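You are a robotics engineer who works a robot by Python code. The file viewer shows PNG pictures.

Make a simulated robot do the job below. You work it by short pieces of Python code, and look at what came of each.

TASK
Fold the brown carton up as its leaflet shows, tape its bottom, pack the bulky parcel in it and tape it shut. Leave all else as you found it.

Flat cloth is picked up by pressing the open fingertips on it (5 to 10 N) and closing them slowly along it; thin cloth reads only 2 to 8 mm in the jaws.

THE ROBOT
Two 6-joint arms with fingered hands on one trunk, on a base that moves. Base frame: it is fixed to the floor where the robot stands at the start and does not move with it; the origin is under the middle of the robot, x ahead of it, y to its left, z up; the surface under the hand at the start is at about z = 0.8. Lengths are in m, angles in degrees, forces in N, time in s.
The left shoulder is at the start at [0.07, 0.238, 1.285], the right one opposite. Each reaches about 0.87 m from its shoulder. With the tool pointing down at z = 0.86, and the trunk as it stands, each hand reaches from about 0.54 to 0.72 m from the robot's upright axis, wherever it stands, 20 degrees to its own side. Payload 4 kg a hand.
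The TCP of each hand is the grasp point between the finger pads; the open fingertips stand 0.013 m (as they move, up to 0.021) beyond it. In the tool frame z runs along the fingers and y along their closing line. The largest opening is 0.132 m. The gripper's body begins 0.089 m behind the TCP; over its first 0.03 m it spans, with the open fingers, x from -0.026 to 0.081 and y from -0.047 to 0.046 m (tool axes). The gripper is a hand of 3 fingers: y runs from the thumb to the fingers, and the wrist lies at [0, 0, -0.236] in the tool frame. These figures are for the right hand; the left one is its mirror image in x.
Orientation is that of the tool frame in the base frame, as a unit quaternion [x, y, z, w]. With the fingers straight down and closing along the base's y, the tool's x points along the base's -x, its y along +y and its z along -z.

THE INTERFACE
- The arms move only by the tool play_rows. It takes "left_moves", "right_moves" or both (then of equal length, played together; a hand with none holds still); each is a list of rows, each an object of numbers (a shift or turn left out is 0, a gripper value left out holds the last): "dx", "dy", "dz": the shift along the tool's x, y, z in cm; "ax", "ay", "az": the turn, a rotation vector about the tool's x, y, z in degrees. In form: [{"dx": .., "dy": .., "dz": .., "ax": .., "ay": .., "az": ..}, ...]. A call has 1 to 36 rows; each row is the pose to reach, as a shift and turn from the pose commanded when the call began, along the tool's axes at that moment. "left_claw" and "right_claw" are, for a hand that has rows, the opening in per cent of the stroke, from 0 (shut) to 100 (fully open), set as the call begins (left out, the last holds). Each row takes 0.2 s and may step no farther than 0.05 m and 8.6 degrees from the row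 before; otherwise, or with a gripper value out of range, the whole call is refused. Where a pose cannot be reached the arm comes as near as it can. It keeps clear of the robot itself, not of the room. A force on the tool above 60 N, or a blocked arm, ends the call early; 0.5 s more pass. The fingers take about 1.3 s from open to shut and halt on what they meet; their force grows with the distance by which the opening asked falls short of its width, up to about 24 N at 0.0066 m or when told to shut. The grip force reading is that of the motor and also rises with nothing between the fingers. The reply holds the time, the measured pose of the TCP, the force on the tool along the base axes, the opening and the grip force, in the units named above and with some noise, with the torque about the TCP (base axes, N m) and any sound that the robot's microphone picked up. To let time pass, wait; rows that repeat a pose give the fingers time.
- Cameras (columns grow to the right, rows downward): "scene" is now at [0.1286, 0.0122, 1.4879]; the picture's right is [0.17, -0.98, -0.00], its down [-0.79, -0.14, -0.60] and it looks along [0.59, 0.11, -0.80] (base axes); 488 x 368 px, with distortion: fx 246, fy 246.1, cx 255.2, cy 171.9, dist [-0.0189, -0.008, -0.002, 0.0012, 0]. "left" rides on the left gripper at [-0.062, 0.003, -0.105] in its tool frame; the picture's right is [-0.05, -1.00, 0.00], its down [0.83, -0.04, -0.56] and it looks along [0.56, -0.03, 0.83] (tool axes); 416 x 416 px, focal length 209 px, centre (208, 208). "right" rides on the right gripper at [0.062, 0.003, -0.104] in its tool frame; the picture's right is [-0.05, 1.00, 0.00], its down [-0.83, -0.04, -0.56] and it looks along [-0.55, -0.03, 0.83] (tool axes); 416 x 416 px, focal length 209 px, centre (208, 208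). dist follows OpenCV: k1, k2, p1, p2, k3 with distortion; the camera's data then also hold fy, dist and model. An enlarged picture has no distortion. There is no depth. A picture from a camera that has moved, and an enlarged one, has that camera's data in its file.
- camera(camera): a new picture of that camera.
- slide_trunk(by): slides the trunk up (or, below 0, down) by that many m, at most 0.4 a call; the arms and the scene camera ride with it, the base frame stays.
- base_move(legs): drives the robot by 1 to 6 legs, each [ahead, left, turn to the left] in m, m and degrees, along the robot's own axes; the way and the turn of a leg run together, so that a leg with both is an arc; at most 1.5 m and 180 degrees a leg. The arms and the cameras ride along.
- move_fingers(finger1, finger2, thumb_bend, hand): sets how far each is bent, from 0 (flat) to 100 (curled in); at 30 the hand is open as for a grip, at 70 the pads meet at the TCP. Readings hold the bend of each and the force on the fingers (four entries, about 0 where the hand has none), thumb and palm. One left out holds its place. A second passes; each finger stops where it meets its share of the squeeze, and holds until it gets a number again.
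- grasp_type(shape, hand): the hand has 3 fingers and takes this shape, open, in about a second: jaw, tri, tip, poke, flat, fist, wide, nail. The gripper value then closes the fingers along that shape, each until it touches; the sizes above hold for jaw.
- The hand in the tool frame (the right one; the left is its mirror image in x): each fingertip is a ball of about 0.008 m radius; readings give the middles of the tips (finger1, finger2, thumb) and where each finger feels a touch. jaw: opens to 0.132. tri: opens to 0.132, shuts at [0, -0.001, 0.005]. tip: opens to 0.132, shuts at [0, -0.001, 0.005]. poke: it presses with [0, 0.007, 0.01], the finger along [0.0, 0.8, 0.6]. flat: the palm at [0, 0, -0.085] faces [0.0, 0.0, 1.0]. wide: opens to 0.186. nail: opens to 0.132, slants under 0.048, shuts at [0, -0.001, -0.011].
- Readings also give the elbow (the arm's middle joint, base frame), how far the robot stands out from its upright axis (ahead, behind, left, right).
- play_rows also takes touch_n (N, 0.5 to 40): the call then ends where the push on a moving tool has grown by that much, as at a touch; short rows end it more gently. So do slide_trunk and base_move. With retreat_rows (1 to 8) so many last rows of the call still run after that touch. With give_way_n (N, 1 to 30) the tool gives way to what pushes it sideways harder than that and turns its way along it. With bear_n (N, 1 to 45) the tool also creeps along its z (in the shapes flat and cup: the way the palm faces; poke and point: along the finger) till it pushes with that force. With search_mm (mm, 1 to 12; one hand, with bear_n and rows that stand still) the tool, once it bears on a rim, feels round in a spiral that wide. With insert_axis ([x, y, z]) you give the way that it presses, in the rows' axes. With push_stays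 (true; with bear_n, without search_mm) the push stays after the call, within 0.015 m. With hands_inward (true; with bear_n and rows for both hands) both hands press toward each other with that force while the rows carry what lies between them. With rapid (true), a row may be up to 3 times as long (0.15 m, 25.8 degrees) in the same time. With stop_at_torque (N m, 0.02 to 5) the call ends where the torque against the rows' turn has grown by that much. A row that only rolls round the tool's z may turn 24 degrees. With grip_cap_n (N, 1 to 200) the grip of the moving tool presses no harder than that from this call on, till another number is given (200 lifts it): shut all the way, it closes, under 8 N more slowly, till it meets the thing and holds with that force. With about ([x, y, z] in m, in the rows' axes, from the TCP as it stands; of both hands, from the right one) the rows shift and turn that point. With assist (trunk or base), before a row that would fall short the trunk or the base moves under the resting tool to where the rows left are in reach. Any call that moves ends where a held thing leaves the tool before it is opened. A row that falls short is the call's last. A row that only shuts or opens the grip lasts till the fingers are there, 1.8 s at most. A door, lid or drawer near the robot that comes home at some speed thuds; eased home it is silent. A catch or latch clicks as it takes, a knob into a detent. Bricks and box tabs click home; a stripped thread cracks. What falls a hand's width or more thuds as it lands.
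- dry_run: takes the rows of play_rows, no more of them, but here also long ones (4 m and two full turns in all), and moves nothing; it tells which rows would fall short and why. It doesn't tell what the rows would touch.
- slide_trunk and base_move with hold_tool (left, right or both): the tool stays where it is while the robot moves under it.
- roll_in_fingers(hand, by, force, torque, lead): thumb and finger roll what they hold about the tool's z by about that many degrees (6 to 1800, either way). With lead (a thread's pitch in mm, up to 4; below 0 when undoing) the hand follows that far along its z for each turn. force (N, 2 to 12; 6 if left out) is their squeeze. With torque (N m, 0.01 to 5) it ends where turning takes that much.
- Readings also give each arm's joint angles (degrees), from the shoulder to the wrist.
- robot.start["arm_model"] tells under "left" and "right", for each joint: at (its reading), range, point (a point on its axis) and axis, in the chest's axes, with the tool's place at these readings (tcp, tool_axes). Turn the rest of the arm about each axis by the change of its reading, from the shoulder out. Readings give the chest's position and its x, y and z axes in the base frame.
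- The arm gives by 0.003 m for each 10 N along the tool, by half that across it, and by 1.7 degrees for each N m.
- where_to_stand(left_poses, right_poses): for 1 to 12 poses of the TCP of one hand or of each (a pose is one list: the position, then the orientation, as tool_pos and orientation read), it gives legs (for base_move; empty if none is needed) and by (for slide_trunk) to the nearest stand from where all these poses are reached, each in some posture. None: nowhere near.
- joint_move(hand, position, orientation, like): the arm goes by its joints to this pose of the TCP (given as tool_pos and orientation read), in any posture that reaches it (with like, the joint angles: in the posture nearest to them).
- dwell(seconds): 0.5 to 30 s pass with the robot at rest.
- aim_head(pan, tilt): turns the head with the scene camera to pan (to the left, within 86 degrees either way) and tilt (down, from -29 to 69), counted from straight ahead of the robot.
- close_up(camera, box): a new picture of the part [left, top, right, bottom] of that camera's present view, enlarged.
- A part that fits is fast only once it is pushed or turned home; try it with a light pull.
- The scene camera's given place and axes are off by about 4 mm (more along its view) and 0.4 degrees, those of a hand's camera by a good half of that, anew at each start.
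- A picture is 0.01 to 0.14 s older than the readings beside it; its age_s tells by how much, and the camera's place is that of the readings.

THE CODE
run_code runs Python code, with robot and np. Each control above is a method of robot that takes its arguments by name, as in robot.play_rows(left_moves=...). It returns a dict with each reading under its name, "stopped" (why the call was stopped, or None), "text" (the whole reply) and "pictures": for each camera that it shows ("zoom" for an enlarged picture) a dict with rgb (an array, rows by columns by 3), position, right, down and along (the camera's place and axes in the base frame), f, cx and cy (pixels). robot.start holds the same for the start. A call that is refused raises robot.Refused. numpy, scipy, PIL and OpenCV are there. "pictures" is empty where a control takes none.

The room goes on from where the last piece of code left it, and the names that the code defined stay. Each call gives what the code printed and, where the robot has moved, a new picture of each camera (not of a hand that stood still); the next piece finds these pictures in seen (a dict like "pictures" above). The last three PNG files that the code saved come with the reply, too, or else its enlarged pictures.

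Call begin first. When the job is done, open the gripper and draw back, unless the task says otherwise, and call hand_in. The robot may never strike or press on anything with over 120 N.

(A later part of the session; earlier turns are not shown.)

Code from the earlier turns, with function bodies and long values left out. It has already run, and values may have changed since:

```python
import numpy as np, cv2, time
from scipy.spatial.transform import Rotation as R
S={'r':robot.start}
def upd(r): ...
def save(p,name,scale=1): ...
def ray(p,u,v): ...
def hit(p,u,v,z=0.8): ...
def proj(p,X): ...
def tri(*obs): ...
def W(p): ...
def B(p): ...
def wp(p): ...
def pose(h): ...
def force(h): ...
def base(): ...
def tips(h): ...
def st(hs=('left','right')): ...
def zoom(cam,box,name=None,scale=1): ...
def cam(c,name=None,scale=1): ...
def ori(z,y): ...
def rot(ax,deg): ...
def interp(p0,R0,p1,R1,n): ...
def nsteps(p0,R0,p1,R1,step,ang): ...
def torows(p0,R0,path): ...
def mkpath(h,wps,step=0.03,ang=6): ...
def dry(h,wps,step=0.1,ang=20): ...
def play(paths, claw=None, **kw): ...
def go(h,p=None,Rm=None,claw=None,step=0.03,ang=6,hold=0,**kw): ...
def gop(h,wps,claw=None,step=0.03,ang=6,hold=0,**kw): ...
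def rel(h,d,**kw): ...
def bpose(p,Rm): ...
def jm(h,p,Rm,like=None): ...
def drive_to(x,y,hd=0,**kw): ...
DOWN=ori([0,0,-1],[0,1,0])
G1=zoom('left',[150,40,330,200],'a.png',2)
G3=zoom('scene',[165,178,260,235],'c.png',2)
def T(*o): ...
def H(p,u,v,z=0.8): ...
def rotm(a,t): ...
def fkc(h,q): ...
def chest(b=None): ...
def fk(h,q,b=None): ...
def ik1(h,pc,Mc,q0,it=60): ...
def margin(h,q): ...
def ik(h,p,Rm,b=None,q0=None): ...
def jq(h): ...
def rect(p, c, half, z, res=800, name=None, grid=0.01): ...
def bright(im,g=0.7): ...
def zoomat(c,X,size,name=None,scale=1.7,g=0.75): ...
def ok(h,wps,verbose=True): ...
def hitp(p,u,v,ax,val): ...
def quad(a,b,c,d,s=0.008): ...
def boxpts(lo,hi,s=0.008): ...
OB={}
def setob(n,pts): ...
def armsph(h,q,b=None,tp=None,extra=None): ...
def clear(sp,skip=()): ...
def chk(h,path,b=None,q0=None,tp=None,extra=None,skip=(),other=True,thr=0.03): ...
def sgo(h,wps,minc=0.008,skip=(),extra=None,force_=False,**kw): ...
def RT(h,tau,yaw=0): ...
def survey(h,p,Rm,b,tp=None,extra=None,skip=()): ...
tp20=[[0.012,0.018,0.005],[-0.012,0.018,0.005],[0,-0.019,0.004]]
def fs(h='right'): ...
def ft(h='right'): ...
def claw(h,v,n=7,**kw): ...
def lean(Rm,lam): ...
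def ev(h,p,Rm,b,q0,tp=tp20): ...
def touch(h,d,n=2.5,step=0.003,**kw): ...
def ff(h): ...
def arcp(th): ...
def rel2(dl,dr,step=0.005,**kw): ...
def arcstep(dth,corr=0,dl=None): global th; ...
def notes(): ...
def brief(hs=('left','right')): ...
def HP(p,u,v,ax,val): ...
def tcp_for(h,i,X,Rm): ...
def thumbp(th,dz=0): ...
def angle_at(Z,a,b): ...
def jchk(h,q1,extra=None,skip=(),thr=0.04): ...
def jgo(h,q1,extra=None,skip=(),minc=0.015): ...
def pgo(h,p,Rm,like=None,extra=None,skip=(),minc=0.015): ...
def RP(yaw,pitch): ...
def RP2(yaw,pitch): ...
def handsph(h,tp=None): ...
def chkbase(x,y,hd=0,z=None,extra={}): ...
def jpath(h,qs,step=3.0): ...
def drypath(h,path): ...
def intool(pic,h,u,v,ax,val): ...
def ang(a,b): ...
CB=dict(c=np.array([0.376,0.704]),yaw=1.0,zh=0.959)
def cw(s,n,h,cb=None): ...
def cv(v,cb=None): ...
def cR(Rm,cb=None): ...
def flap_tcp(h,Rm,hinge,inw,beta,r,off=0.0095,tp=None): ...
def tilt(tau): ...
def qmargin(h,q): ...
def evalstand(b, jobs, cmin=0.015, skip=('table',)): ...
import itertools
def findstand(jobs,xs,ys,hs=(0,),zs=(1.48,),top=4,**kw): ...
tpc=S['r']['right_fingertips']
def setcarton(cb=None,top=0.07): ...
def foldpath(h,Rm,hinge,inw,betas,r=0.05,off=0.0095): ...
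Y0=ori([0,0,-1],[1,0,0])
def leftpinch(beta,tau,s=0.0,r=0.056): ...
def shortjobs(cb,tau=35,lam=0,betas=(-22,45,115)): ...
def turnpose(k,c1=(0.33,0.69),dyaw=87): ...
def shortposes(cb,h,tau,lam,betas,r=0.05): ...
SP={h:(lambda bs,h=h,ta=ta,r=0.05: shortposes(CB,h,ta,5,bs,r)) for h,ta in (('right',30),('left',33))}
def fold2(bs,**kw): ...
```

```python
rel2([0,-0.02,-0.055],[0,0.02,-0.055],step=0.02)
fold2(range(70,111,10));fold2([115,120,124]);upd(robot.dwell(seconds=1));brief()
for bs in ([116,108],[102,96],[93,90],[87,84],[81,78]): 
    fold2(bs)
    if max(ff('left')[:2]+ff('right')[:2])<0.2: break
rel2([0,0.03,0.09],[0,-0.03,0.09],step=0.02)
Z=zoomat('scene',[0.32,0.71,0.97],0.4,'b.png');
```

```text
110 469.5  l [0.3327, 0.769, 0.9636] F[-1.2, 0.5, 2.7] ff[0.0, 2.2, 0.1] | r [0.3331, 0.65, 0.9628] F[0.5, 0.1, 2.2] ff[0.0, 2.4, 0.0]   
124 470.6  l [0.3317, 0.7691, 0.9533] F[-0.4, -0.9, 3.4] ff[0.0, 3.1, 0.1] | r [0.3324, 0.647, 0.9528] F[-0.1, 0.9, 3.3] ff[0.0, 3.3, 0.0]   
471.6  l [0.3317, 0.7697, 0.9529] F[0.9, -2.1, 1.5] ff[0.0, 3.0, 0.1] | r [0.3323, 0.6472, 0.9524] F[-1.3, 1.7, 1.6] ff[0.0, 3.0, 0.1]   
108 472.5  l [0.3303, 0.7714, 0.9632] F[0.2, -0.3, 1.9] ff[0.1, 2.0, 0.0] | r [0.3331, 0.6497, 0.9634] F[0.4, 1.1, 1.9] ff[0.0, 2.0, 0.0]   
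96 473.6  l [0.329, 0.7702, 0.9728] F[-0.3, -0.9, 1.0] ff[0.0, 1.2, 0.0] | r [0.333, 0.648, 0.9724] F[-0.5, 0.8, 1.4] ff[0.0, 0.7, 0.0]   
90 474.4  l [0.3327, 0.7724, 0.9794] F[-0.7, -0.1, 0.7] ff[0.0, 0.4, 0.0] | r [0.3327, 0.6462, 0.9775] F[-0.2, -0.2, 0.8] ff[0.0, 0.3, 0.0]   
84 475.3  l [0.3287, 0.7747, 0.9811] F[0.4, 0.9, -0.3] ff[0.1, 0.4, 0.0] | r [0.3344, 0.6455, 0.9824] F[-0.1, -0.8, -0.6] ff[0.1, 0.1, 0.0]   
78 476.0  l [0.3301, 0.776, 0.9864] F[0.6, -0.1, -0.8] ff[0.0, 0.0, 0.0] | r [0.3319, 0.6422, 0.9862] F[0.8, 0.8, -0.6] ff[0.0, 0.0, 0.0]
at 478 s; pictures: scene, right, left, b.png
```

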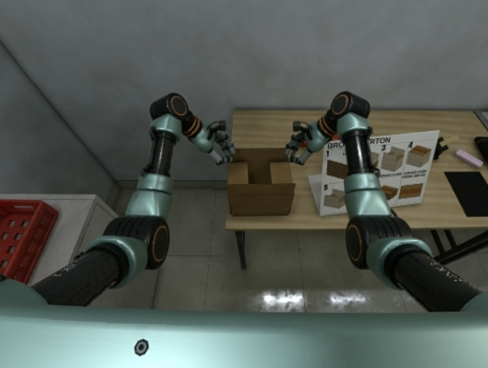

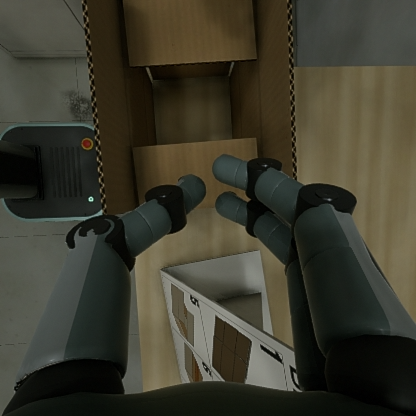

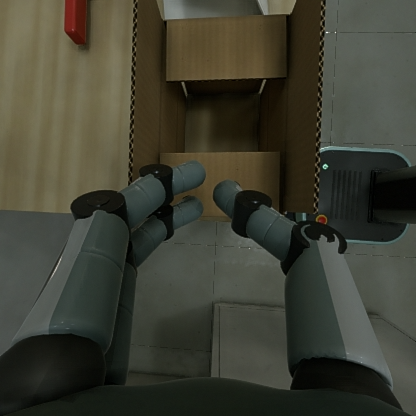

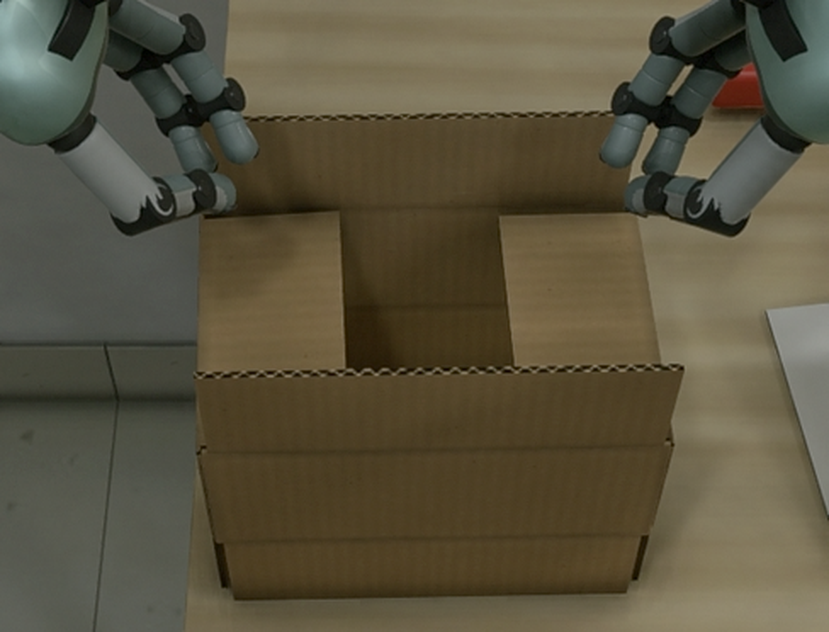

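```python
print(tri((G1,60/2,410/2),(G3,90/2,402/2)),tri((G1,355/2,418/2),(G3,417/2,396/2)))
for tau in (0,20,45):
    RG=tilt(-tau)*ori([0,0,-1],[-1,0,0])
    ps=[([0.607,0.42,0.83],RG),([0.607,0.42,0.90],RG)]
    print(tau);findstand([('left',ps,[40,10,0,40,10,-80,160],tp20,None)],np.arange(-0.04,0.17,0.04),np.arange(0.0,0.56,0.08),(0,-15,-30),(1.36,1.42),skip=('table','gun'),top=3);
```

```text
(array([0.61356076, 0.51602478, 0.84391884]), [0.0006, 0.0006]) (array([0.61667356, 0.39358268, 0.84095096]), [0.0016, 0.0016])
0
1.1 [0.08, 0.0, 0.0, 1.42] [[[28, 19, 0, 46, 17, -76, 167], [25, 22, 0, 64, 20, -90, 171]]]
0.7 [-0.04, 0.0, -15.0, 1.36] [[[42, 33, 0, 26, 25, -74, 164], [34, 37, 0, 49, 30, -89, 171]]]
-9.4 [0.04, 0.0, 0.0, 1.36] [[[35, 19, 0, 46, 15, -83, 167], [34, 21, 0, 61, 18, -96, 170]]]
20
13.3 [0.08, 0.0, -30.0, 1.42] [[[-18, 56, 0, 48, 99, -61, 155], [-44, 75, 0, 66, 126, -49, 159]]]
10.2 [0.04, 0.0, -30.0, 1.42] [[[1, 52, 0, 31, 87, -68, 149], [-22, 66, 0, 56, 106, -63, 162]]]
7.0 [0.0, 0.0, -30.0, 1.36] [[[3, 57, 0, 37, 87, -74, 155], [-18, 72, 0, 55, 107, -69, 165]]]
45
21.1 [0.12, 0.08, -30.0, 1.42] [[[-13, 49, 0, 37, 117, -75, 137], [-37, 63, 0, 62, 139, -64, 142]]]
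18.7 [0.12, 0.16, -30.0, 1.42] [[[-21, 48, 0, 59, 115, -63, 150], [-39, 63, 0, 77, 134, -52, 153]]]
15.5 [0.16, 0.16, -30.0, 1.42] [[[-31, 49, 0, 67, 120, -57, 149], [-51, 68, 0, 84, 146, -44, 145]]]
at 478 s; pictures: none, as the robot has not moved
```

```python
for tau in (0,10):
    RG=tilt(-tau)*ori([0,0,-1],[-1,0,0])
    ps=[([0.607,0.42,0.83],RG),([0.607,0.42,0.90],RG)]
    print(tau);findstand([('left',ps,[30,25,0,40,25,-80,160],tp20,None)],np.arange(0.0,0.17,0.04),np.arange(-0.15,0.1,0.05),(10,0,-10,-20),(1.38,1.43),skip=('table','gun'),top=3);
```

```text
0
12.1 [0.16, -0.15, 0.0, 1.43] [[[25, 34, 0, 37, 33, -69, 151], [16, 40, 0, 58, 39, -82, 160]]]
10.9 [0.12, -0.05, 10.0, 1.43] [[[38, 13, 0, 29, 11, -69, 158], [31, 15, 0, 54, 13, -87, 161]]]
9.7 [0.08, -0.15, -10.0, 1.38] [[[28, 43, 0, 31, 39, -72, 152], [18, 51, 0, 52, 48, -83, 162]]]
10
18.6 [0.16, -0.15, -20.0, 1.43] [[[-4, 54, 0, 31, 82, -64, 141], [-30, 69, 0, 56, 103, -58, 153]]]
15.7 [0.12, -0.15, -20.0, 1.38] [[[-3, 58, 0, 37, 81, -69, 147], [-27, 75, 0, 56, 105, -63, 156]]]
13.4 [0.16, -0.15, -10.0, 1.43] [[[18, 46, 0, 25, 58, -68, 140], [1, 56, 0, 53, 71, -75, 155]]]
at 478 s; pictures: none, as the robot has not moved
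```

```python
sgo('right',[([0.33,0.55,1.2],lean(tilt(30)*Y0,35))],minc=0.003)
sgo('left',[([0.33,0.93,1.2],lean(tilt(-30)*Y0,35))],minc=0.003)
print(chkbase(-0.28,-0.08,0))
drive_to(-0.28,-0.08,0);print(chkbase(0.12,-0.08,0))
drive_to(0.12,-0.08,0);st()
RG=tilt(-5)*ori([0,0,-1],[-1,0,0])
for z in (0.83,0.9,1.0,1.1):
    print(z,survey('left',[0.607,0.42,z],RG,(*base(),1.43),tp20),survey('left',[0.607,0.42,z],RG,(*base(),1.478),tp20))
```

```text
{}
{}
t 489.3 stopped None base [0.114, -0.076, 0.1] chest z 1.4788
  left [0.7223, 0.1297, 1.2004] x [0.28, 0.87, -0.41] y [0.82, 0.0, 0.57] z [0.5, -0.5, -0.71] F [0.9, 0.6, -0.2] M [0.01, -0.02, 0.03] gap 0.0039 gf 0.1 ff [0.0, 0.0, 0.0, 0.0, 0.1, 0.0] J [22.6, 18.8, 0.0, 103.6, 48.1, -88.2, 4.0]
  right [0.7231, -0.2501, 1.2015] x [-0.29, 0.86, 0.41] y [0.82, 0.0, 0.58] z [0.5, 0.5, -0.71] F [0.3, -1.1, -0.2] M [-0.02, 0.03, 0.0] gap 0.0045 gf 0.1 ff [0.0, 0.0, 0.0, 0.1, 0.0, 0.0] J [22.9, 11.1, 0.0, 104.9, 41.0, -90.7, 3.6]
0.83 [([31, 27, 0, 32, 30, -71, 154], {'gun': -0.001, 'table': 0.016}), ([31, 27, 0, 32, -150, 71, -26], {'gun': -0.001, 'table': 0.016})] []
0.9 [([23, 32, 0, 56, -146, 86, -18], {}), ([23, 32, 0, 56, 34, -86, 162], {})] [([28, 29, 0, 42, -149, 77, -23], {}), ([28, 29, 0, 42, 31, -77, 157], {})]
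1.0 [([22, 39, 0, 73, -139, 100, -10], {}), ([22, 39, 0, 73, 41, -100, 170], {})] [([22, 36, 0, 66, -142, 93, -13], {}), ([22, 36, 0, 66, 38, -93, 167], {})]
1.1 [([-52, 135, 0, 82, -32, 45, -13], {}), ([-52, 135, 0, 82, 148, -45, 167], {}), ([27, 45, 0, 82, -132, 112, -4], {})] [([24, 42, 0, 79, -135, 106, -7], {}), ([-61, 138, 0, 79, -24, 40, -18], {}), ([-61, 138, 0, 79, 156, -40, 162], {})]
at 489 s; pictures: scene, right, left
```

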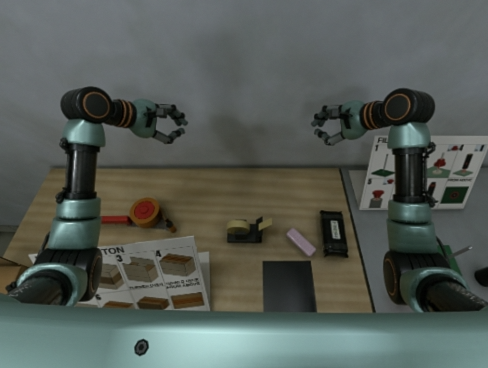

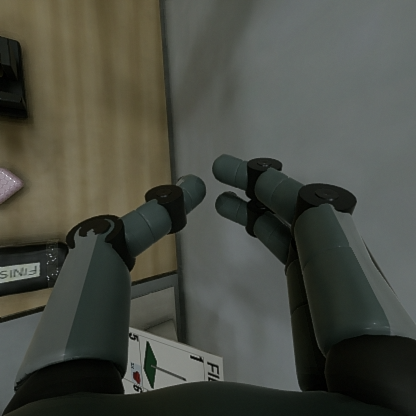

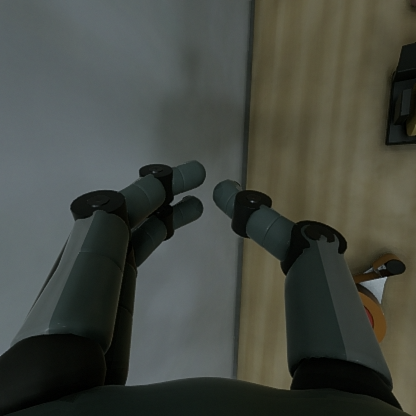

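```python
wps=[([0.69,0.28,1.10],lean(RT('left',20),10)),([0.64,0.43,0.98],tilt(-8)*rot([0,0,1],55)*DOWN),([0.607,0.44,0.93],RG)]
sgo('left',wps,claw=40);st('left')
GZ=zoomat('left',[0.61,0.40,0.84],0.28,'a.png',2)
```

```text
DRY left hand would fall short: row 17 (row 17: the arm is stretched; short by 0.01 m and 153.0 degrees; another posture of the arm reaches the last pose; with assist the robot looks for a place from which the rows are in reach)
{'err': np.float64(0.0002), 'marg': np.float64(14.9), 'q': [26.0, 33.0, 0.0, 47.0, 34.0, -81.0, 157.0], 'near': {}}
Traceback (most recent call last):
  File "code112", line 2, in <module>
    sgo('left',wps,claw=40);st('left')
    ~~~^^^^^^^^^^^^^^^^^^^^
  File "code20", line 59, in sgo
    if not force_ and (bad or not ok(h,wps)): print(c); raise RuntimeError('not safe / reachable')
                                                        ^^^^^^^^^^^^^^^^^^^^^^^^^^^^^^^^^^^^^^^^^^
RuntimeError: not safe / reachable
at 489 s; pictures: scene
```

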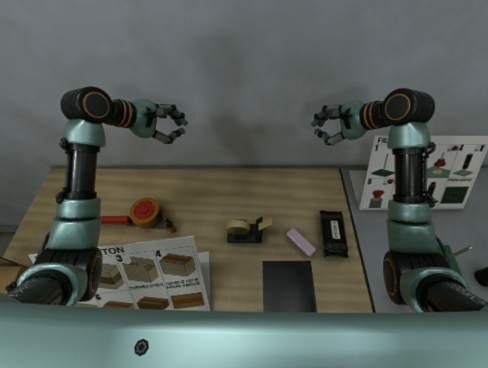

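```python
def play(paths,claw=None,**kw):
    n=max(len(v) for v in paths.values())
    paths={h:v+[v[-1]]*(n-len(v)) for h,v in paths.items()}
    i=0; ref={h:pose(h) for h in paths}
    while i<n:
        j=min(i+36,n)
        for h,v in paths.items():
            for k in range(i,j):
                if np.degrees((v[k][1]*ref[h][1].inv()).magnitude())>150: j=max(k,i+1);break
        a={}
        for h,v in paths.items():
            a[h+'_moves']=torows(*ref[h],v[i:j])
            if claw is not None and i==0:
                c=claw.get(h) if isinstance(claw,dict) else claw
                if c is not None: a[h+'_claw']=c
            ref[h]=v[j-1]
        r=upd(robot.play_rows(**a,**kw)); i=j
        if r['stopped'] or 'out of reach' in r['text']: break
    return r
sgo('left',wps[:1],claw=40);sgo('left',wps[1:]);st('left')
GZ=zoomat('left',[0.61,0.38,0.84],0.3,'a.png',2)
```

```text
t 497.6 stopped None base [0.114, -0.076, 0.1] chest z 1.4787
  left [0.6073, 0.4422, 0.9301] x [0.0, -1.0, 0.09] y [-1.0, -0.0, 0.0] z [-0.0, -0.09, -1.0] F [-1.0, 0.2, 0.0] M [-0.01, -0.04, -0.01] gap 0.0516 gf 0.0 ff [0.1, 0.0, 0.1, 0.1, 0.0, 0.1] J [25.3, 33.3, 0.0, 48.5, 35.1, -81.4, 157.5]
at 498 s; pictures: scene, left, a.png
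```

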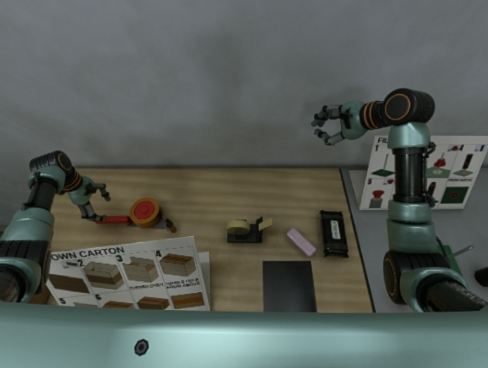

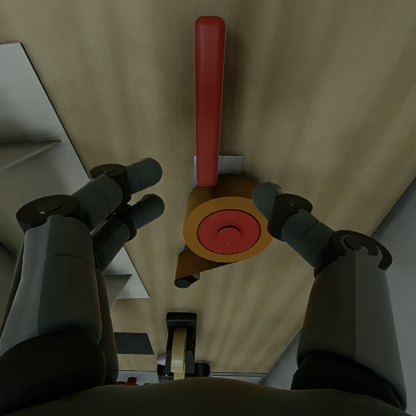

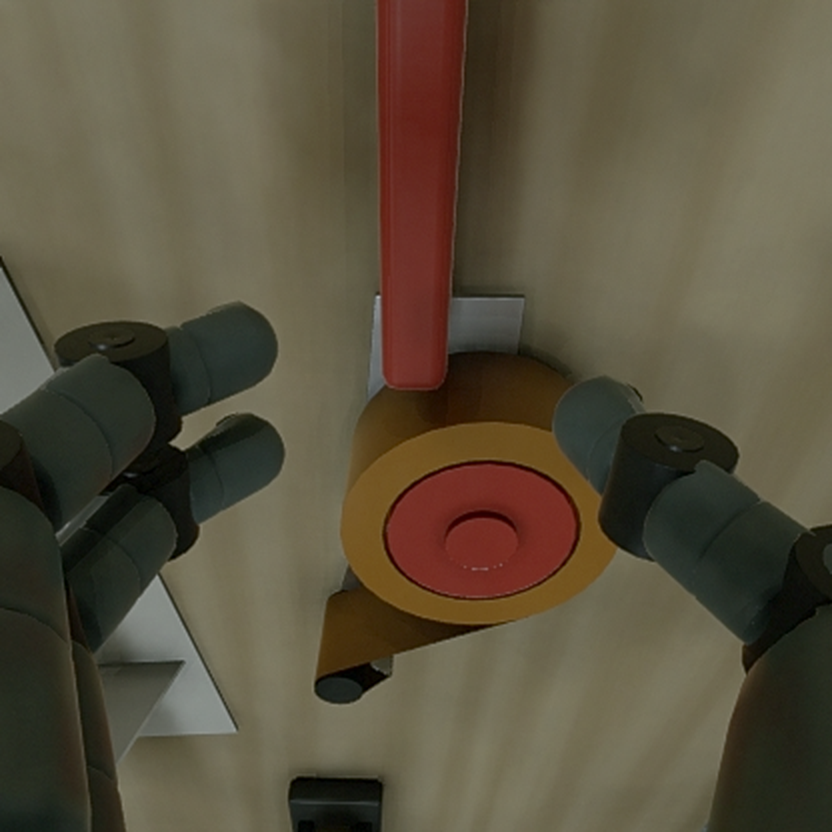

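```python
pl=wp(seen['left'])
for uv in [(195,22),(225,22),(197,184),(218,184)]: print(np.round(hit(pl,*uv,0.842),4))
print('hub',HP(GZ,481,542,2,0.859),'roller',HP(GZ,338,690,2,0.857),'plate',HP(GZ,376,295,2,0.803),HP(GZ,524,296,2,0.803))
print(tri((GZ,481/2,542/2),(G1,521/2,380/2)),tri((GZ,338/2,690/2),(G1,745/2,540/2)))
```

```text
[0.5937 0.5222 0.842 ]
[0.6138 0.5232 0.842 ]
[0.5974 0.3944 0.842 ]
[0.6195 0.3956 0.842 ]
hub [0.6363 0.3364 0.859 ] roller [0.5789 0.2276 0.857 ] plate [0.5924 0.4088 0.803 ] [0.6481 0.4114 0.803 ]
(array([0.63645703, 0.33374882, 0.85665841]), [0.0003, 0.0003]) (array([0.57885168, 0.22652919, 0.85634117]), [0.0, 0.0])
at 498 s; pictures: none, as the robot has not moved
```

```python
GUN0=dict(o=np.array([0.579,0.227,0.830]),R=R.from_matrix(np.array([[0.9993,0.037,0],[-0.037,0.9993,0],[0,0,1]]).T)) # axes u,a,w
RG=rot([0,0,1],2.1)*tilt(-3)*ori([0,0,-1],[-1,0,0])
sgo('left',[([0.608,0.415,0.915],RG)],claw=32)
upd(robot.slide_trunk(by=-0.045))
sgo('left',[([0.608,0.413,0.833],RG)],skip=('gun',),step=0.005,touch_n=3);brief('left')
upd(robot.dwell(seconds=1));F0=W(S['r']['left_mean force']);print(F0)
claw('left',0,7,grip_cap_n=200);st('left');print([l for l in S['r']['text'].split('\n') if 'touch' in l],S['r']['left_fingertips'])
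```

```text
near {'leaflet': 0.028, 'table': 0.02}
501.6  l [0.6092, 0.4134, 0.8329] F[0.4, 0.2, 0.5] ff[0.1, 0.0, 0.0]   
[0.07722296 0.15177817 0.1       ]
t 506.0 stopped None base [0.114, -0.076, 0.1] chest z 1.437
  left [0.6089, 0.413, 0.8325] x [0.04, -1.0, 0.05] y [-1.0, -0.04, 0.0] z [0.0, -0.05, -1.0] F [0.4, 0.9, 0.1] M [0.03, 0.09, -0.01] gap 0.0195 gf 24.5 ff [11.3, 10.1, 0.1, 0.0, 21.5, 0.0] J [27.2, 27.1, 0.0, 39.8, 28.3, -72.6, 159.4]
['left_touch: [[-0.0105, 0.0109, 0.0049], [0.0114, 0.0116, 0.0037], [0.0001, -0.0119, 0.0034]]'] [[-0.0117, 0.016, 0.0056], [0.0124, 0.0173, 0.004], [0.0001, -0.0168, 0.003]]
at 506 s; pictures: scene, right, left
```

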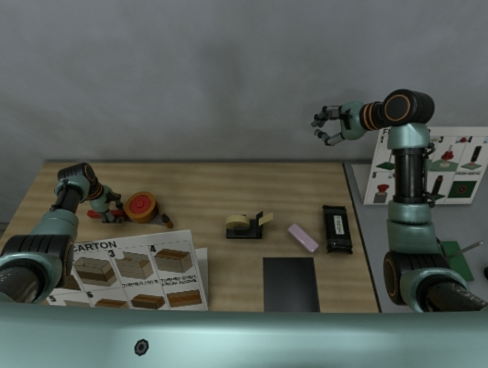

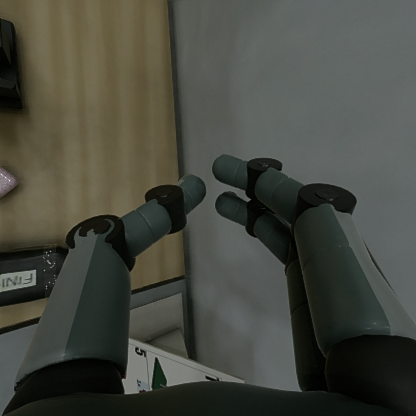

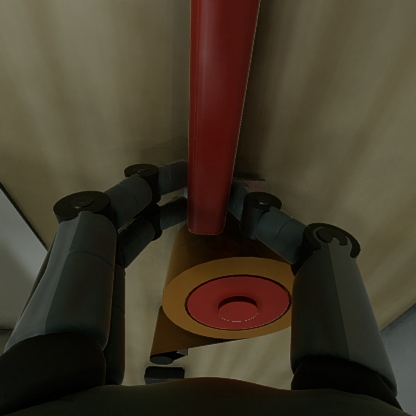

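```python
GI0=cam('left');PG0=pose('left')
def meanFM(h,sec=1):
    upd(robot.dwell(seconds=sec));return np.round(W(S['r'][h+'_mean force']),2),np.round(W(S['r'][h+'_moment']),3)
rel('left',[0,0,0.008],step=0.002);print(meanFM('left'));brief('left')
rel('left',[0,0,0.014],step=0.003);print(meanFM('left'));brief('left');print(S['r']['left_fingertips'])
```

```text
(array([ 0.17, -0.25, -3.3 ]), array([0.052, 0.119, 0.03 ]))
508.2  l [0.6103, 0.4146, 0.8411] F[-0.1, -0.6, -2.8] ff[12.4, 9.6, 22.0]   
(array([-0.18,  0.2 , -3.79]), array([ 0.129,  0.096, -0.03 ]))
510.5  l [0.6091, 0.4134, 0.8558] F[-0.1, 0.8, -2.9] ff[12.9, 9.3, 22.2]   
[[-0.0118, 0.0163, 0.0044], [0.0121, 0.0157, 0.0051], [0.0002, -0.0169, 0.003]]
at 511 s; pictures: scene, left
```

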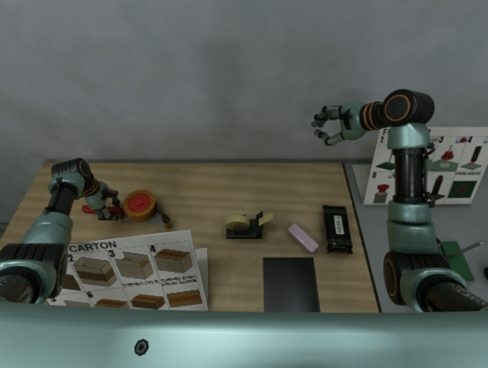

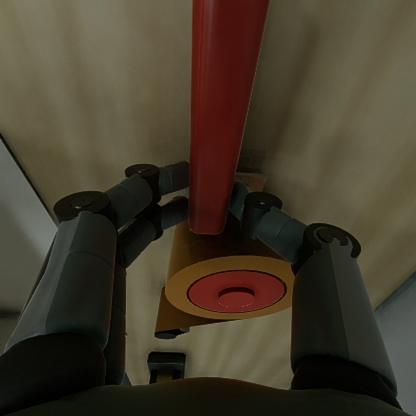

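```python
go('left',PG0[0]+[0,0,0.001],PG0[1],step=0.003);print(meanFM('left'))
claw('left',35,5);rel('left',[0,0.0,0.08],step=0.015)
def gunpose(t,roller,phi):
    t=np.array(t,float);f=np.radians(phi);Zu=np.array([0,0,1.])
    a=np.cos(f)*t+np.sin(f)*Zu;u=-np.sin(f)*t+np.cos(f)*Zu;w=np.cross(Zu,t)
    return np.array(roller,float),R.from_matrix(np.stack([u,a,w],1))
# tool in the gun frame (u,a,w)
GRIP=dict(p=np.array([0.0356,0.219,0]),R=ori([0,-1,0],[1,0,0]))
def tool_from_gun(g,grip=None):
    grip=grip or GRIP;return g[0]+g[1].apply(grip['p']),g[1]*grip['R']
def gunsph(grip=None):
    grip=grip or GRIP
    L=[[0,0,w,0.013] for w in (-0.016,0,0.016)]+[[0.0614+0.028*np.cos(k),0.105+0.028*np.sin(k),0,0.033] for k in np.arange(0,6.28,0.785)]+[[0.0356,a,0,0.018] for a in np.arange(0.17,0.29,0.02)]+[[0.022,0.04,w,0.014] for w in (-0.016,0.016)]
    L=np.array(L);return np.c_[grip['R'].inv().apply(L[:,:3]-grip['p']),L[:,3]]
def tapeposes(cb,zt,stage):
    t=-cv([1,0,0],cb);c=np.array([*cb['c'],zt]);P=lambda s,h:c+t*s+[0,0,h]
    if stage==1: L=[(P(-0.125,-0.042),68),(P(-0.125,0.012),66),(P(0.0,0.012),55)]
    else: L=[(P(0.0,0.012),55),(P(0.125,0.012),38),(P(0.125,-0.045),35)]
    return [tool_from_gun(gunpose(t,p,f)) for p,f in L]
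def holdpose(cb,zt,s,n,yaw=0,tau=82):
    Rm=cR(rot([0,0,1],yaw)*tilt(-tau)*Y0,cb);p=cw(s,n,0,cb);p[2]=zt+0.02;return p,Rm
qR=[50,0,0,70,0,-90,0];qL=[30,0,0,60,80,-80,0]
del OB['carton']
t0=time.time()
for zt in (0.965,0.897):
  for yaw in (0,25):
    cb=dict(c=np.array([0.36,0.69]),yaw=yaw,zh=0.959)
    for stage,hp in ((1,holdpose(cb,zt,-0.07,-0.025,10)),(2,holdpose(cb,zt,0.03,0.04,25))):
        print(zt,yaw,stage);findstand([('right',tapeposes(cb,zt,stage),qR,tp20,gunsph()),('left',[hp],qL,tpc,None)],np.arange(-0.5,-0.1,0.06),np.arange(0.45,1.05,0.06),(-20,0,20,40),(1.38,1.48),top=1);
print(time.time()-t0)
```

```text
(array([ 0.04,  0.43, -1.33]), array([-0.003,  0.067, -0.01 ]))
0.965 0 1
-9.8 [-0.26, 1.05, -20.0, 1.38] [[[78, -10, 0, 19, 2, -76, -11], [35, -7, 0, 108, 4, -109, -15]], [[34, -20, 0, 34, 82, -42, -20], [34, -20, 0, 34, 82, -42, -20]]]
0.965 0 2
0.965 25 1
-10.3 [-0.32, 0.63, 20.0, 1.38] [[[59, -7, 0, 58, -3, -95, -1], [28, -13, 0, 121, -11, -114, -10]], [[36, -21, 0, 31, 76, -55, -20], [36, -21, 0, 31, 76, -55, -20]]]
0.965 25 2
6.9 [-0.38, 0.93, -20.0, 1.38] [[[54, -13, 0, 69, 13, -95, -32], [10, 17, 0, 109, 52, -73, -35]], [[30, -8, 0, 45, 105, -15, -25], [30, -8, 0, 45, 105, -15, -25]]]
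0.897 0 1
-12.0 [-0.2, 1.05, -20.0, 1.38] [[[52, -10, 0, 58, -1, -89, -14], [19, -3, 0, 119, 9, -105, -15]], [[33, -21, 0, 20, 98, -41, -43], [33, -21, 0, 20, 98, -41, -43]]]
0.897 0 2
0.897 25 1
-11.4 [-0.32, 0.75, 0.0, 1.38] [[[68, -16, 0, 26, -2, -73, -11], [24, -19, 0, 109, -4, -100, -24]], [[28, -15, 0, 33, 94, -43, -32], [28, -15, 0, 33, 94, -43, -32]]]
0.897 25 2
1.3 [-0.32, 0.93, -20.0, 1.38] [[[37, -12, 0, 87, 12, -97, -35], [-5, 24, 0, 111, 58, -61, -41]], [[24, -10, 0, 42, 132, -19, -56], [24, -10, 0, 42, 132, -19, -56]]]
137.92910361289978
at 518 s; pictures: scene, left
```

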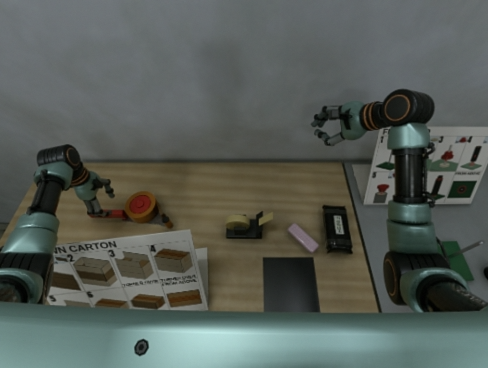

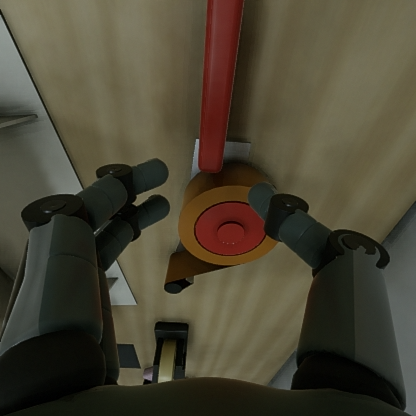

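```python
claw('right',100,6)
upd(robot.move_fingers(thumb_bend=0,hand='right'))
for bnd in (75,90,100):
    upd(robot.move_fingers(finger1=bnd,finger2=bnd,hand='right'));upd(robot.dwell(seconds=0.7));ft()
K1=cam('right');save(bright(K1['rgb'],0.55),'a.png',2)
zoomat('scene',pose('right')[0]+pose('right')[1].apply([0,0,-0.05]),0.22,'b.png',1.5,0.6);
```

```text
523.3 None fingers [75.0, 75.0, 20.0] [[0, 0], [-1, 0], [-100, -10]] 0.0
   525.3 None fingers [90.0, 90.0, 0.0] [[-18, -26], [-18, -26], [-96, -9]] 0.0
   526.9 None fingers [100.0, 100.0, 1.0] [[-21, -44], [-22, -44], [-96, -9]] 0.0
at 527 s; pictures: scene, right, a.png, b.png
```

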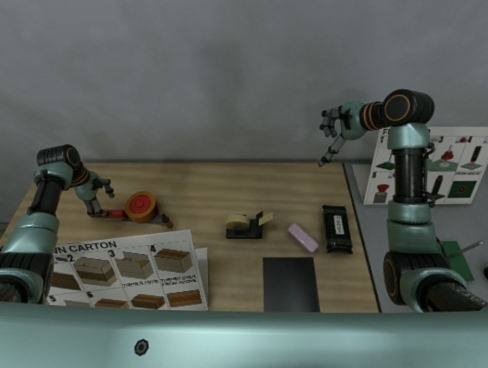

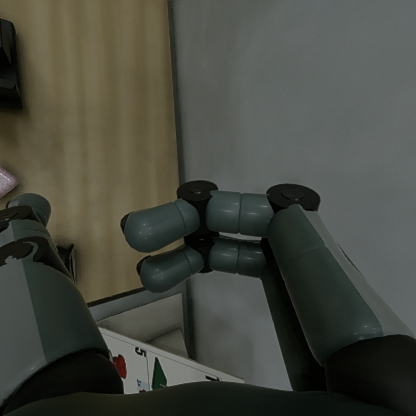

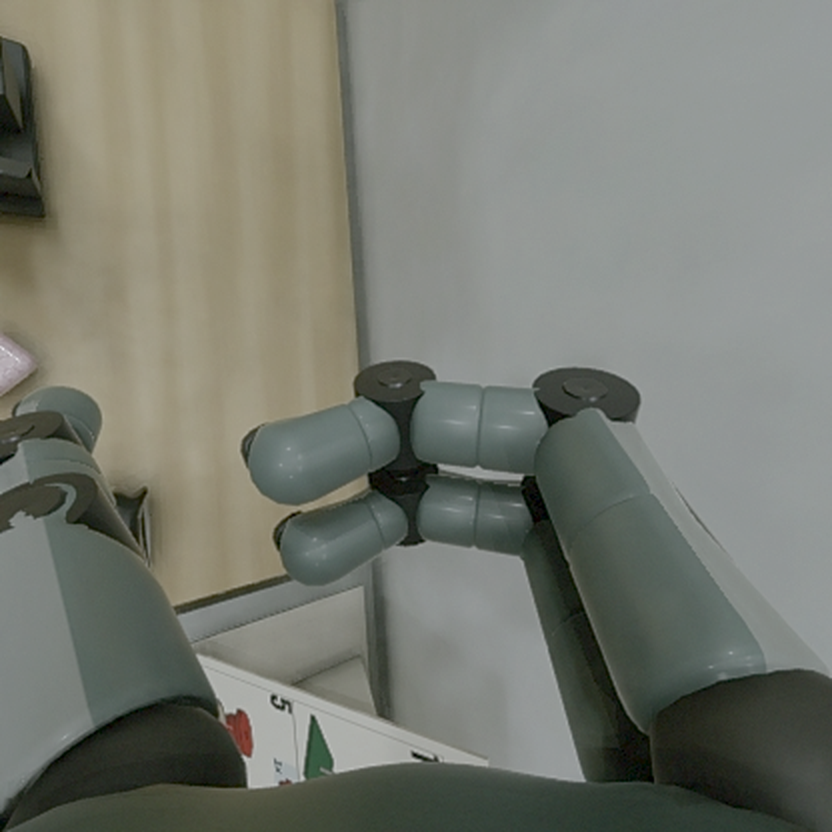

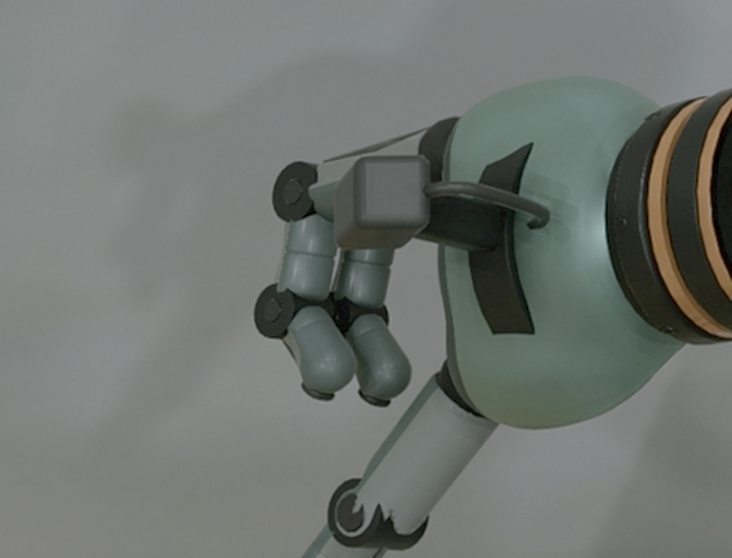

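```python
for nm,uv,x in (('PIP100',(293,193),0.022),('DIP100',(197,189),0.021),('tip100',(142,230),0.012),('base',(400,360),0.02),('PIPfist',(220,210),0.022),('DIPfist',(100,232),0.021),('tipfist',(25,325),0.012),('thumbPIP30',(42,240),0.012),('PIP30',(395,203),0.022),('DIP30',(372,166),0.021),('PIP62',(347,196),0.022),('DIP62',(287,164),0.021)):
    print(nm,np.round(intool(K1,'right',*uv,0,x),4))
upd(robot.move_fingers(finger1=50,finger2=50,hand='right'));claw('right',100,6);ft();claw('right',20,6);ft()
```

```text
PIP100 [ 0.022   0.0321 -0.0369]
DIP100 [ 0.021  -0.0039 -0.0286]
tip100 [ 0.012  -0.025  -0.0426]
base [ 0.02    0.0325 -0.0893]
PIPfist [ 0.022   0.0047 -0.0459]
DIPfist [ 0.021  -0.0332 -0.0538]
tipfist [ 0.012  -0.0447 -0.0775]
thumbPIP30 [ 0.012  -0.0616 -0.0461]
PIP30 [ 0.022   0.0621 -0.0461]
DIP30 [ 0.021   0.0755 -0.0142]
PIP62 [ 0.022   0.0497 -0.0406]
DIP62 [ 0.021   0.0393 -0.0072]
   529.5 None jaw [30.0, 30.0, 31.0] [[74, 6], [75, 5], [-75, 4]] 0.1
   532.9 None jaw [62.0, 62.0, 62.0] [[21, 5], [21, 6], [-22, 5]] 0.0
at 533 s; pictures: scene, right
```

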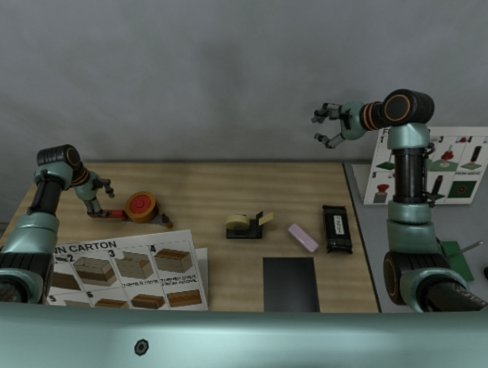

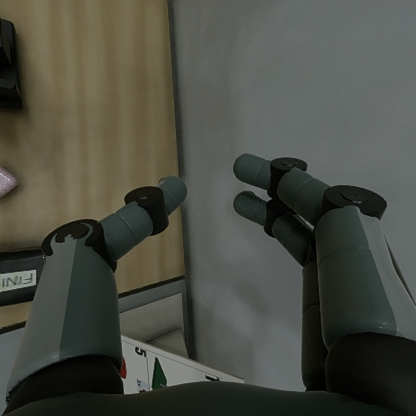

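```python
tpf=[[0.012,-0.03,-0.07],[-0.012,-0.03,-0.07],[0,0.007,-0.004]]
GL=dict(p=np.array([0.0266,0.225,-0.0695]),R=ori([0,0,-1],[-1,0,0]))
GR=dict(p=np.array([0.0446,0.225,-0.0695]),R=ori([0,0,-1],[1,0,0]))
def tapeposes(cb,zt,stage,grip,dirn):
    t=dirn*cv([1,0,0],cb);c=np.array([*cb['c'],zt]);P=lambda s,h:c+t*s+[0,0,h]
    if stage==1: L=[(P(-0.125,-0.042),72),(P(-0.125,0.012),70),(P(-0.01,0.012),60)]
    else: L=[(P(-0.01,0.012),60),(P(0.125,0.012),40),(P(0.125,-0.05),38)]
    return [tool_from_gun(gunpose(t,p,f),grip) for p,f in L]
def fastok(b,jobs):
    for h,ps,q0,tp,ex in jobs:
        sh=np.array([b[0],b[1],b[3]])+rotm([0,0,1],np.radians(b[2]))@np.array([0.066,0.238 if h=='left' else -0.238,0])
        for p,Rm in ps:
            d=np.linalg.norm(p-Rm.apply([0,0,0.236])-sh)
            if d>0.632 or d<0.24: return False
    return True
def findstand(jobs,xs,ys,hs=(0,),zs=(1.48,),top=4,**kw):
    out=[]
    for b in itertools.product(xs,ys,hs,zs):
        if not fastok(b,jobs): continue
        sc,info=evalstand(b,jobs,**kw)
        if info is not None: out.append((sc,b,info))
    out.sort(key=lambda t:-t[0])
    for sc,b,info in out[:top]: print(round(sc,1),np.round(b,3).tolist(),[[qs[0],qs[-1]] for qs in info])
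    return out
t0=time.time()
for zt in (0.897,):
  for yaw,c in ((0,(0.35,0.72)),(-25,(0.35,0.70))):
    cb=dict(c=np.array(c),yaw=yaw,zh=0.959)
    for stage,hp in ((1,holdpose(cb,zt,-0.07,-0.025,10)),(2,holdpose(cb,zt,0.03,0.04,20))):
        print('R gun',zt,yaw,stage);findstand([('right',tapeposes(cb,zt,stage,GR,-1),[30,0,0,70,90,-80,0],tpf,gunsph(GR)),('left',[hp],qL,tpc,None)],np.arange(-0.4,-0.05,0.06),np.arange(0.6,1.0,0.06),(-20,0),(1.25,1.35),top=1);
print(time.time()-t0)
```

```text
R gun 0.897 0 1
-2.8 [-0.22, 0.72, 0.0, 1.25] [[[59, -7, 0, 31, 87, -84, -18], [25, -13, 0, 98, 77, -92, 3]], [[8, -5, 0, 89, 75, -81, 9], [8, -5, 0, 89, 75, -81, 9]]]
R gun 0.897 0 2
6.6 [-0.28, 0.96, -20.0, 1.25] [[[59, -5, 0, 39, 90, -106, -22], [12, 4, 0, 96, 101, -108, -32]], [[23, -3, 0, 68, 75, -50, 9], [23, -3, 0, 68, 75, -50, 9]]]
R gun 0.897 -25 1
-2.6 [-0.22, 0.78, 0.0, 1.25] [[[36, 5, 0, 72, 86, -68, 2], [15, -9, 0, 114, 66, -74, 10]], [[28, -10, 0, 60, 73, -100, -3], [28, -10, 0, 60, 73, -100, -3]]]
R gun 0.897 -25 2
2.7 [-0.1, 0.96, -20.0, 1.35] [[[6, 3, 0, 106, 91, -85, -8], [-34, -1, 0, 121, 89, -86, -55]], [[17, -7, 0, 59, 79, -70, -12], [17, -7, 0, 59, 79, -70, -12]]]
5.552542448043823
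at 533 s; pictures: none, as the robot has not moved
```

```python
t0=time.time()
for zt in (0.965,0.897):
  for yaw,c in ((0,(0.35,0.73)),(-20,(0.35,0.71))):
    cb=dict(c=np.array(c),yaw=yaw,zh=0.959)
    for stage,hp in ((1,holdpose(cb,zt,-0.075,-0.02,0)),):
        print('R gun',zt,yaw,stage);findstand([('right',tapeposes(cb,zt,stage,GR,-1),[30,0,0,70,90,-80,0],tpf,gunsph(GR)),('left',[hp],qL,tpc,None)],np.arange(-0.36,-0.12,0.04),np.arange(0.66,1.0,0.04),(-20,-10,0),(1.2,1.27,1.34),top=2);
def holdR(cb,zt,s,n,psi,tau):
    # tool comes from the near right; psi = angle of its tilt direction from the seam
    Rm=cR(rot([0,0,1],psi)*lean(DOWN,tau),cb);p=cw(s,n,0,cb);p[2]=zt+0.012;return p,Rm
for zt in (0.965,0.897):
  for yaw,c in ((0,(0.35,0.72)),(25,(0.35,0.70))):
    cb=dict(c=np.array(c),yaw=yaw,zh=0.959)
    for stage,hp in ((1,holdR(cb,zt,0.08,0,55,45)),(2,holdR(cb,zt,-0.07,0,55,45))):
        print('L gun',zt,yaw,stage);findstand([('left',tapeposes(cb,zt,stage,GL,1),[30,0,0,70,90,-80,20],tpf,gunsph(GL)),('right',[hp],[30,0,0,70,40,-80,-60],tpc,None)],np.arange(-0.4,0.0,0.06),np.arange(0.45,0.9,0.05),(0,20),(1.3,1.4),top=1);
print(time.time()-t0)
```

```text
R gun 0.965 0 1
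6.4 [-0.24, 0.74, 0.0, 1.2] [[[69, -6, 0, 33, 87, -85, -6], [40, -11, 0, 98, 79, -91, 18]], [[22, -6, 0, 92, 77, -93, 24], [22, -6, 0, 92, 77, -93, 24]]]
0.7 [-0.2, 0.74, 0.0, 1.2] [[[56, -7, 0, 57, 84, -86, 6], [35, -14, 0, 107, 77, -94, 22]], [[15, -7, 0, 101, 76, -95, 26], [15, -7, 0, 101, 76, -95, 26]]]
R gun 0.965 -20 1
11.0 [-0.28, 0.82, 0.0, 1.27] [[[57, 6, 0, 43, 91, -75, -7], [30, 2, 0, 100, 78, -75, 13]], [[52, -11, 0, 27, 73, -98, -11], [52, -11, 0, 27, 73, -98, -11]]]
10.0 [-0.28, 0.78, 0.0, 1.27] [[[56, 2, 0, 45, 88, -72, -6], [30, -6, 0, 100, 71, -76, 12]], [[49, -8, 0, 34, 75, -102, -9], [49, -8, 0, 34, 75, -102, -9]]]
R gun 0.897 0 1
-2.0 [-0.2, 0.74, 0.0, 1.2] [[[52, -6, 0, 53, 85, -86, -3], [27, -13, 0, 106, 77, -94, 12]], [[12, -6, 0, 93, 76, -92, 15], [12, -6, 0, 93, 76, -92, 15]]]
-3.1 [-0.2, 0.74, 0.0, 1.27] [[[51, -6, 0, 42, 86, -86, -14], [20, -12, 0, 102, 78, -92, 1]], [[11, -5, 0, 81, 77, -90, 3], [11, -5, 0, 81, 77, -90, 3]]]
R gun 0.897 -20 1
-7.6 [-0.24, 0.82, -10.0, 1.2] [[[58, -5, 0, 42, 85, -76, -8], [30, -15, 0, 100, 69, -85, 10]], [[29, -3, 0, 69, 81, -100, 7], [29, -3, 0, 69, 81, -100, 7]]]
-7.6 [-0.2, 0.78, 0.0, 1.34] [[[33, 3, 0, 60, 91, -71, -14], [6, -7, 0, 107, 75, -74, -6]], [[36, -8, 0, 30, 71, -98, -25], [36, -8, 0, 30, 71, -98, -25]]]
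L gun 0.965 0 1
-3.6 [-0.22, 0.7, 0.0, 1.4] [[[15, -8, 0, 89, 82, -90, 31], [52, -5, 0, 36, 87, -86, 28]], [[28, -15, 0, 67, 23, -67, -145], [28, -15, 0, 67, 23, -67, -145]]]
L gun 0.965 0 2
L gun 0.965 25 1
2.2 [-0.22, 0.45, 20.0, 1.3] [[[26, -7, 0, 91, 81, -86, 45], [65, -2, 0, 29, 88, -83, 34]], [[45, -15, 0, 56, 24, -74, -143], [45, -15, 0, 56, 24, -74, -143]]]
L gun 0.965 25 2
-13.4 [-0.04, 0.7, 0.0, 1.4] [[[-1, -14, 0, 115, 67, -73, 54], [34, 3, 0, 46, 97, -68, 42]], [[-20, -15, 0, 125, 31, -98, -170], [-20, -15, 0, 125, 31, -98, -170]]]
L gun 0.897 0 1
-4.7 [-0.22, 0.7, 0.0, 1.3] [[[16, -9, 0, 93, 81, -90, 37], [51, -5, 0, 43, 86, -86, 34]], [[29, -16, 0, 72, 21, -72, -142], [29, -16, 0, 72, 21, -72, -142]]]
L gun 0.897 0 2
L gun 0.897 25 1
-2.8 [-0.22, 0.6, 0.0, 1.3] [[[5, -5, 0, 107, 75, -68, 42], [32, 6, 0, 75, 88, -68, 50]], [[50, -20, 0, 33, 30, -68, -164], [50, -20, 0, 33, 30, -68, -164]]]
L gun 0.897 25 2
-17.1 [-0.04, 0.7, 0.0, 1.3] [[[1, -16, 0, 118, 64, -75, 59], [33, 4, 0, 55, 94, -67, 50]], [[-19, -17, 0, 129, 30, -104, -168], [-19, -17, 0, 129, 30, -104, -168]]]
24.7829806804657
at 533 s; pictures: none, as the robot has not moved
```

```python
CB.update(c=np.array([0.328,0.7095]),yaw=90.9);setcarton()
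pl=wp(seen['left']);print('hub now',hit(pl,229,234,0.857),'roller',hit(pl,175,289,0.856))
Rroll=rot([0,0,1],2)*Y0
for b in [(*base(),1.437),(0.114,0.05,0,1.437)]:
    print(survey('left',[0.637,0.336,0.835],Rroll,b,[[0.012,0.074,0.005],[-0.012,0.074,0.005],[0,-0.075,0.004]],skip=('gun',)))
sgo('left',[([0.625,0.38,0.94],rot([0,0,1],80)*Y0)],claw=100)
sgo('left',[([0.637,0.336,0.93],Rroll)]);st('left')
GZ=zoomat('left',[0.637,0.335,0.85],0.2,'a.png',1.5)
```

```text
hub now [0.63838129 0.33346021 0.857     ] roller [0.58241391 0.22769185 0.856     ]
[([28, 18, 0, 44, 16, -75, -11], {'leaflet': 0.025, 'table': 0.022}), ([28, 18, 0, 44, -164, 75, 169], {'leaflet': 0.025, 'table': 0.022})]
[([23, 5, 0, 57, 5, -80, -1], {'leaflet': 0.009, 'table': 0.022})]
t 540.0 stopped None base [0.114, -0.076, 0.1] chest z 1.4358
  left [0.6372, 0.3344, 0.9293] x [-0.03, 1.0, 0.0] y [1.0, 0.03, -0.01] z [-0.01, 0.0, -1.0] F [0.2, -0.1, 0.1] M [-0.04, 0.02, 0.03] gap 0.1316 gf 0.1 ff [0.0, 0.1, 0.0, 0.0, 0.1, 0.0] J [22.1, 22.9, 0.0, 70.2, 21.1, -94.1, -5.8]
at 540 s; pictures: scene, left, a.png
```

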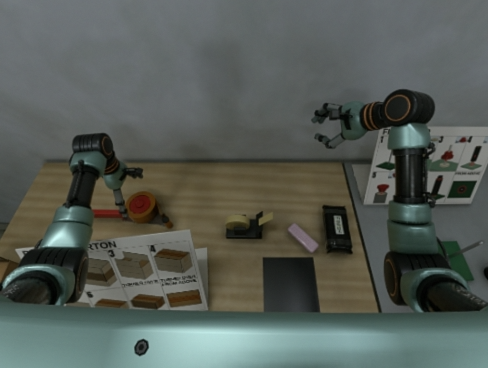

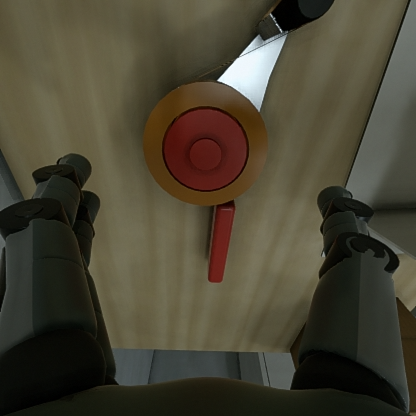

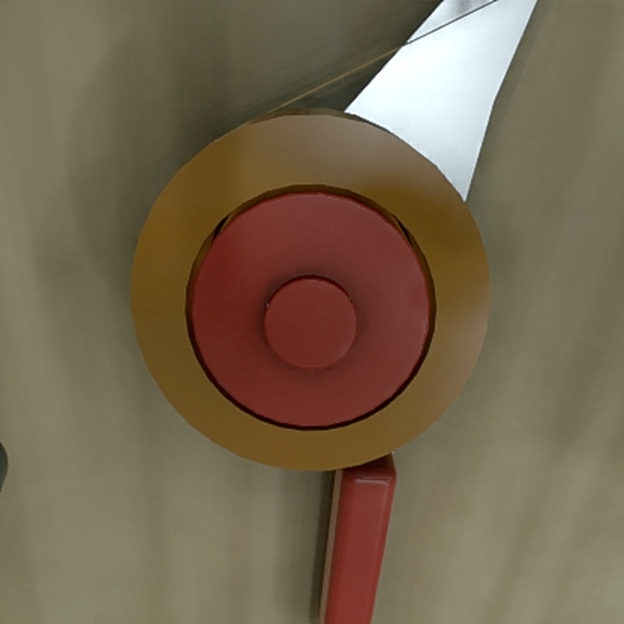

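```python
print(HP(GZ,310,323,2,0.858))
GH=zoom('left',[225,0,345,120]);rect(GH,(0.597,0.245),0.045,0.855,700,'a.png',0.01)
sgo('left',[([0.638,0.335,0.836],Rroll)],skip=('gun',),step=0.006,touch_n=3,minc=0.005);brief('left')
claw('left',0,5,grip_cap_n=200);brief('left');print(S['r']['left_finger_gap'])
PR0=pose('left');GI1=cam('left')
rel('left',[0,0,0.025],step=0.004);print(meanFM('left'));brief('left')
```

```text
[0.6382 0.3354 0.858 ]
near {'leaflet': 0.022, 'table': 0.023}
544.2  l [0.6391, 0.3366, 0.8367] F[0.9, -0.1, 0.4] ff[0.0, 0.0, 0.1]   
546.6  l [0.6388, 0.3368, 0.8365] F[0.3, 0.1, -0.1] ff[12.3, 12.1, 25.0]   
0.1
(array([-0.05,  0.03, -4.29]), array([-0.062, -0.017,  0.01 ]))
549.3  l [0.639, 0.3361, 0.8599] F[0.2, 0.7, -3.4] ff[12.5, 12.1, 24.6]
at 549 s; pictures: scene, left, a.png
```

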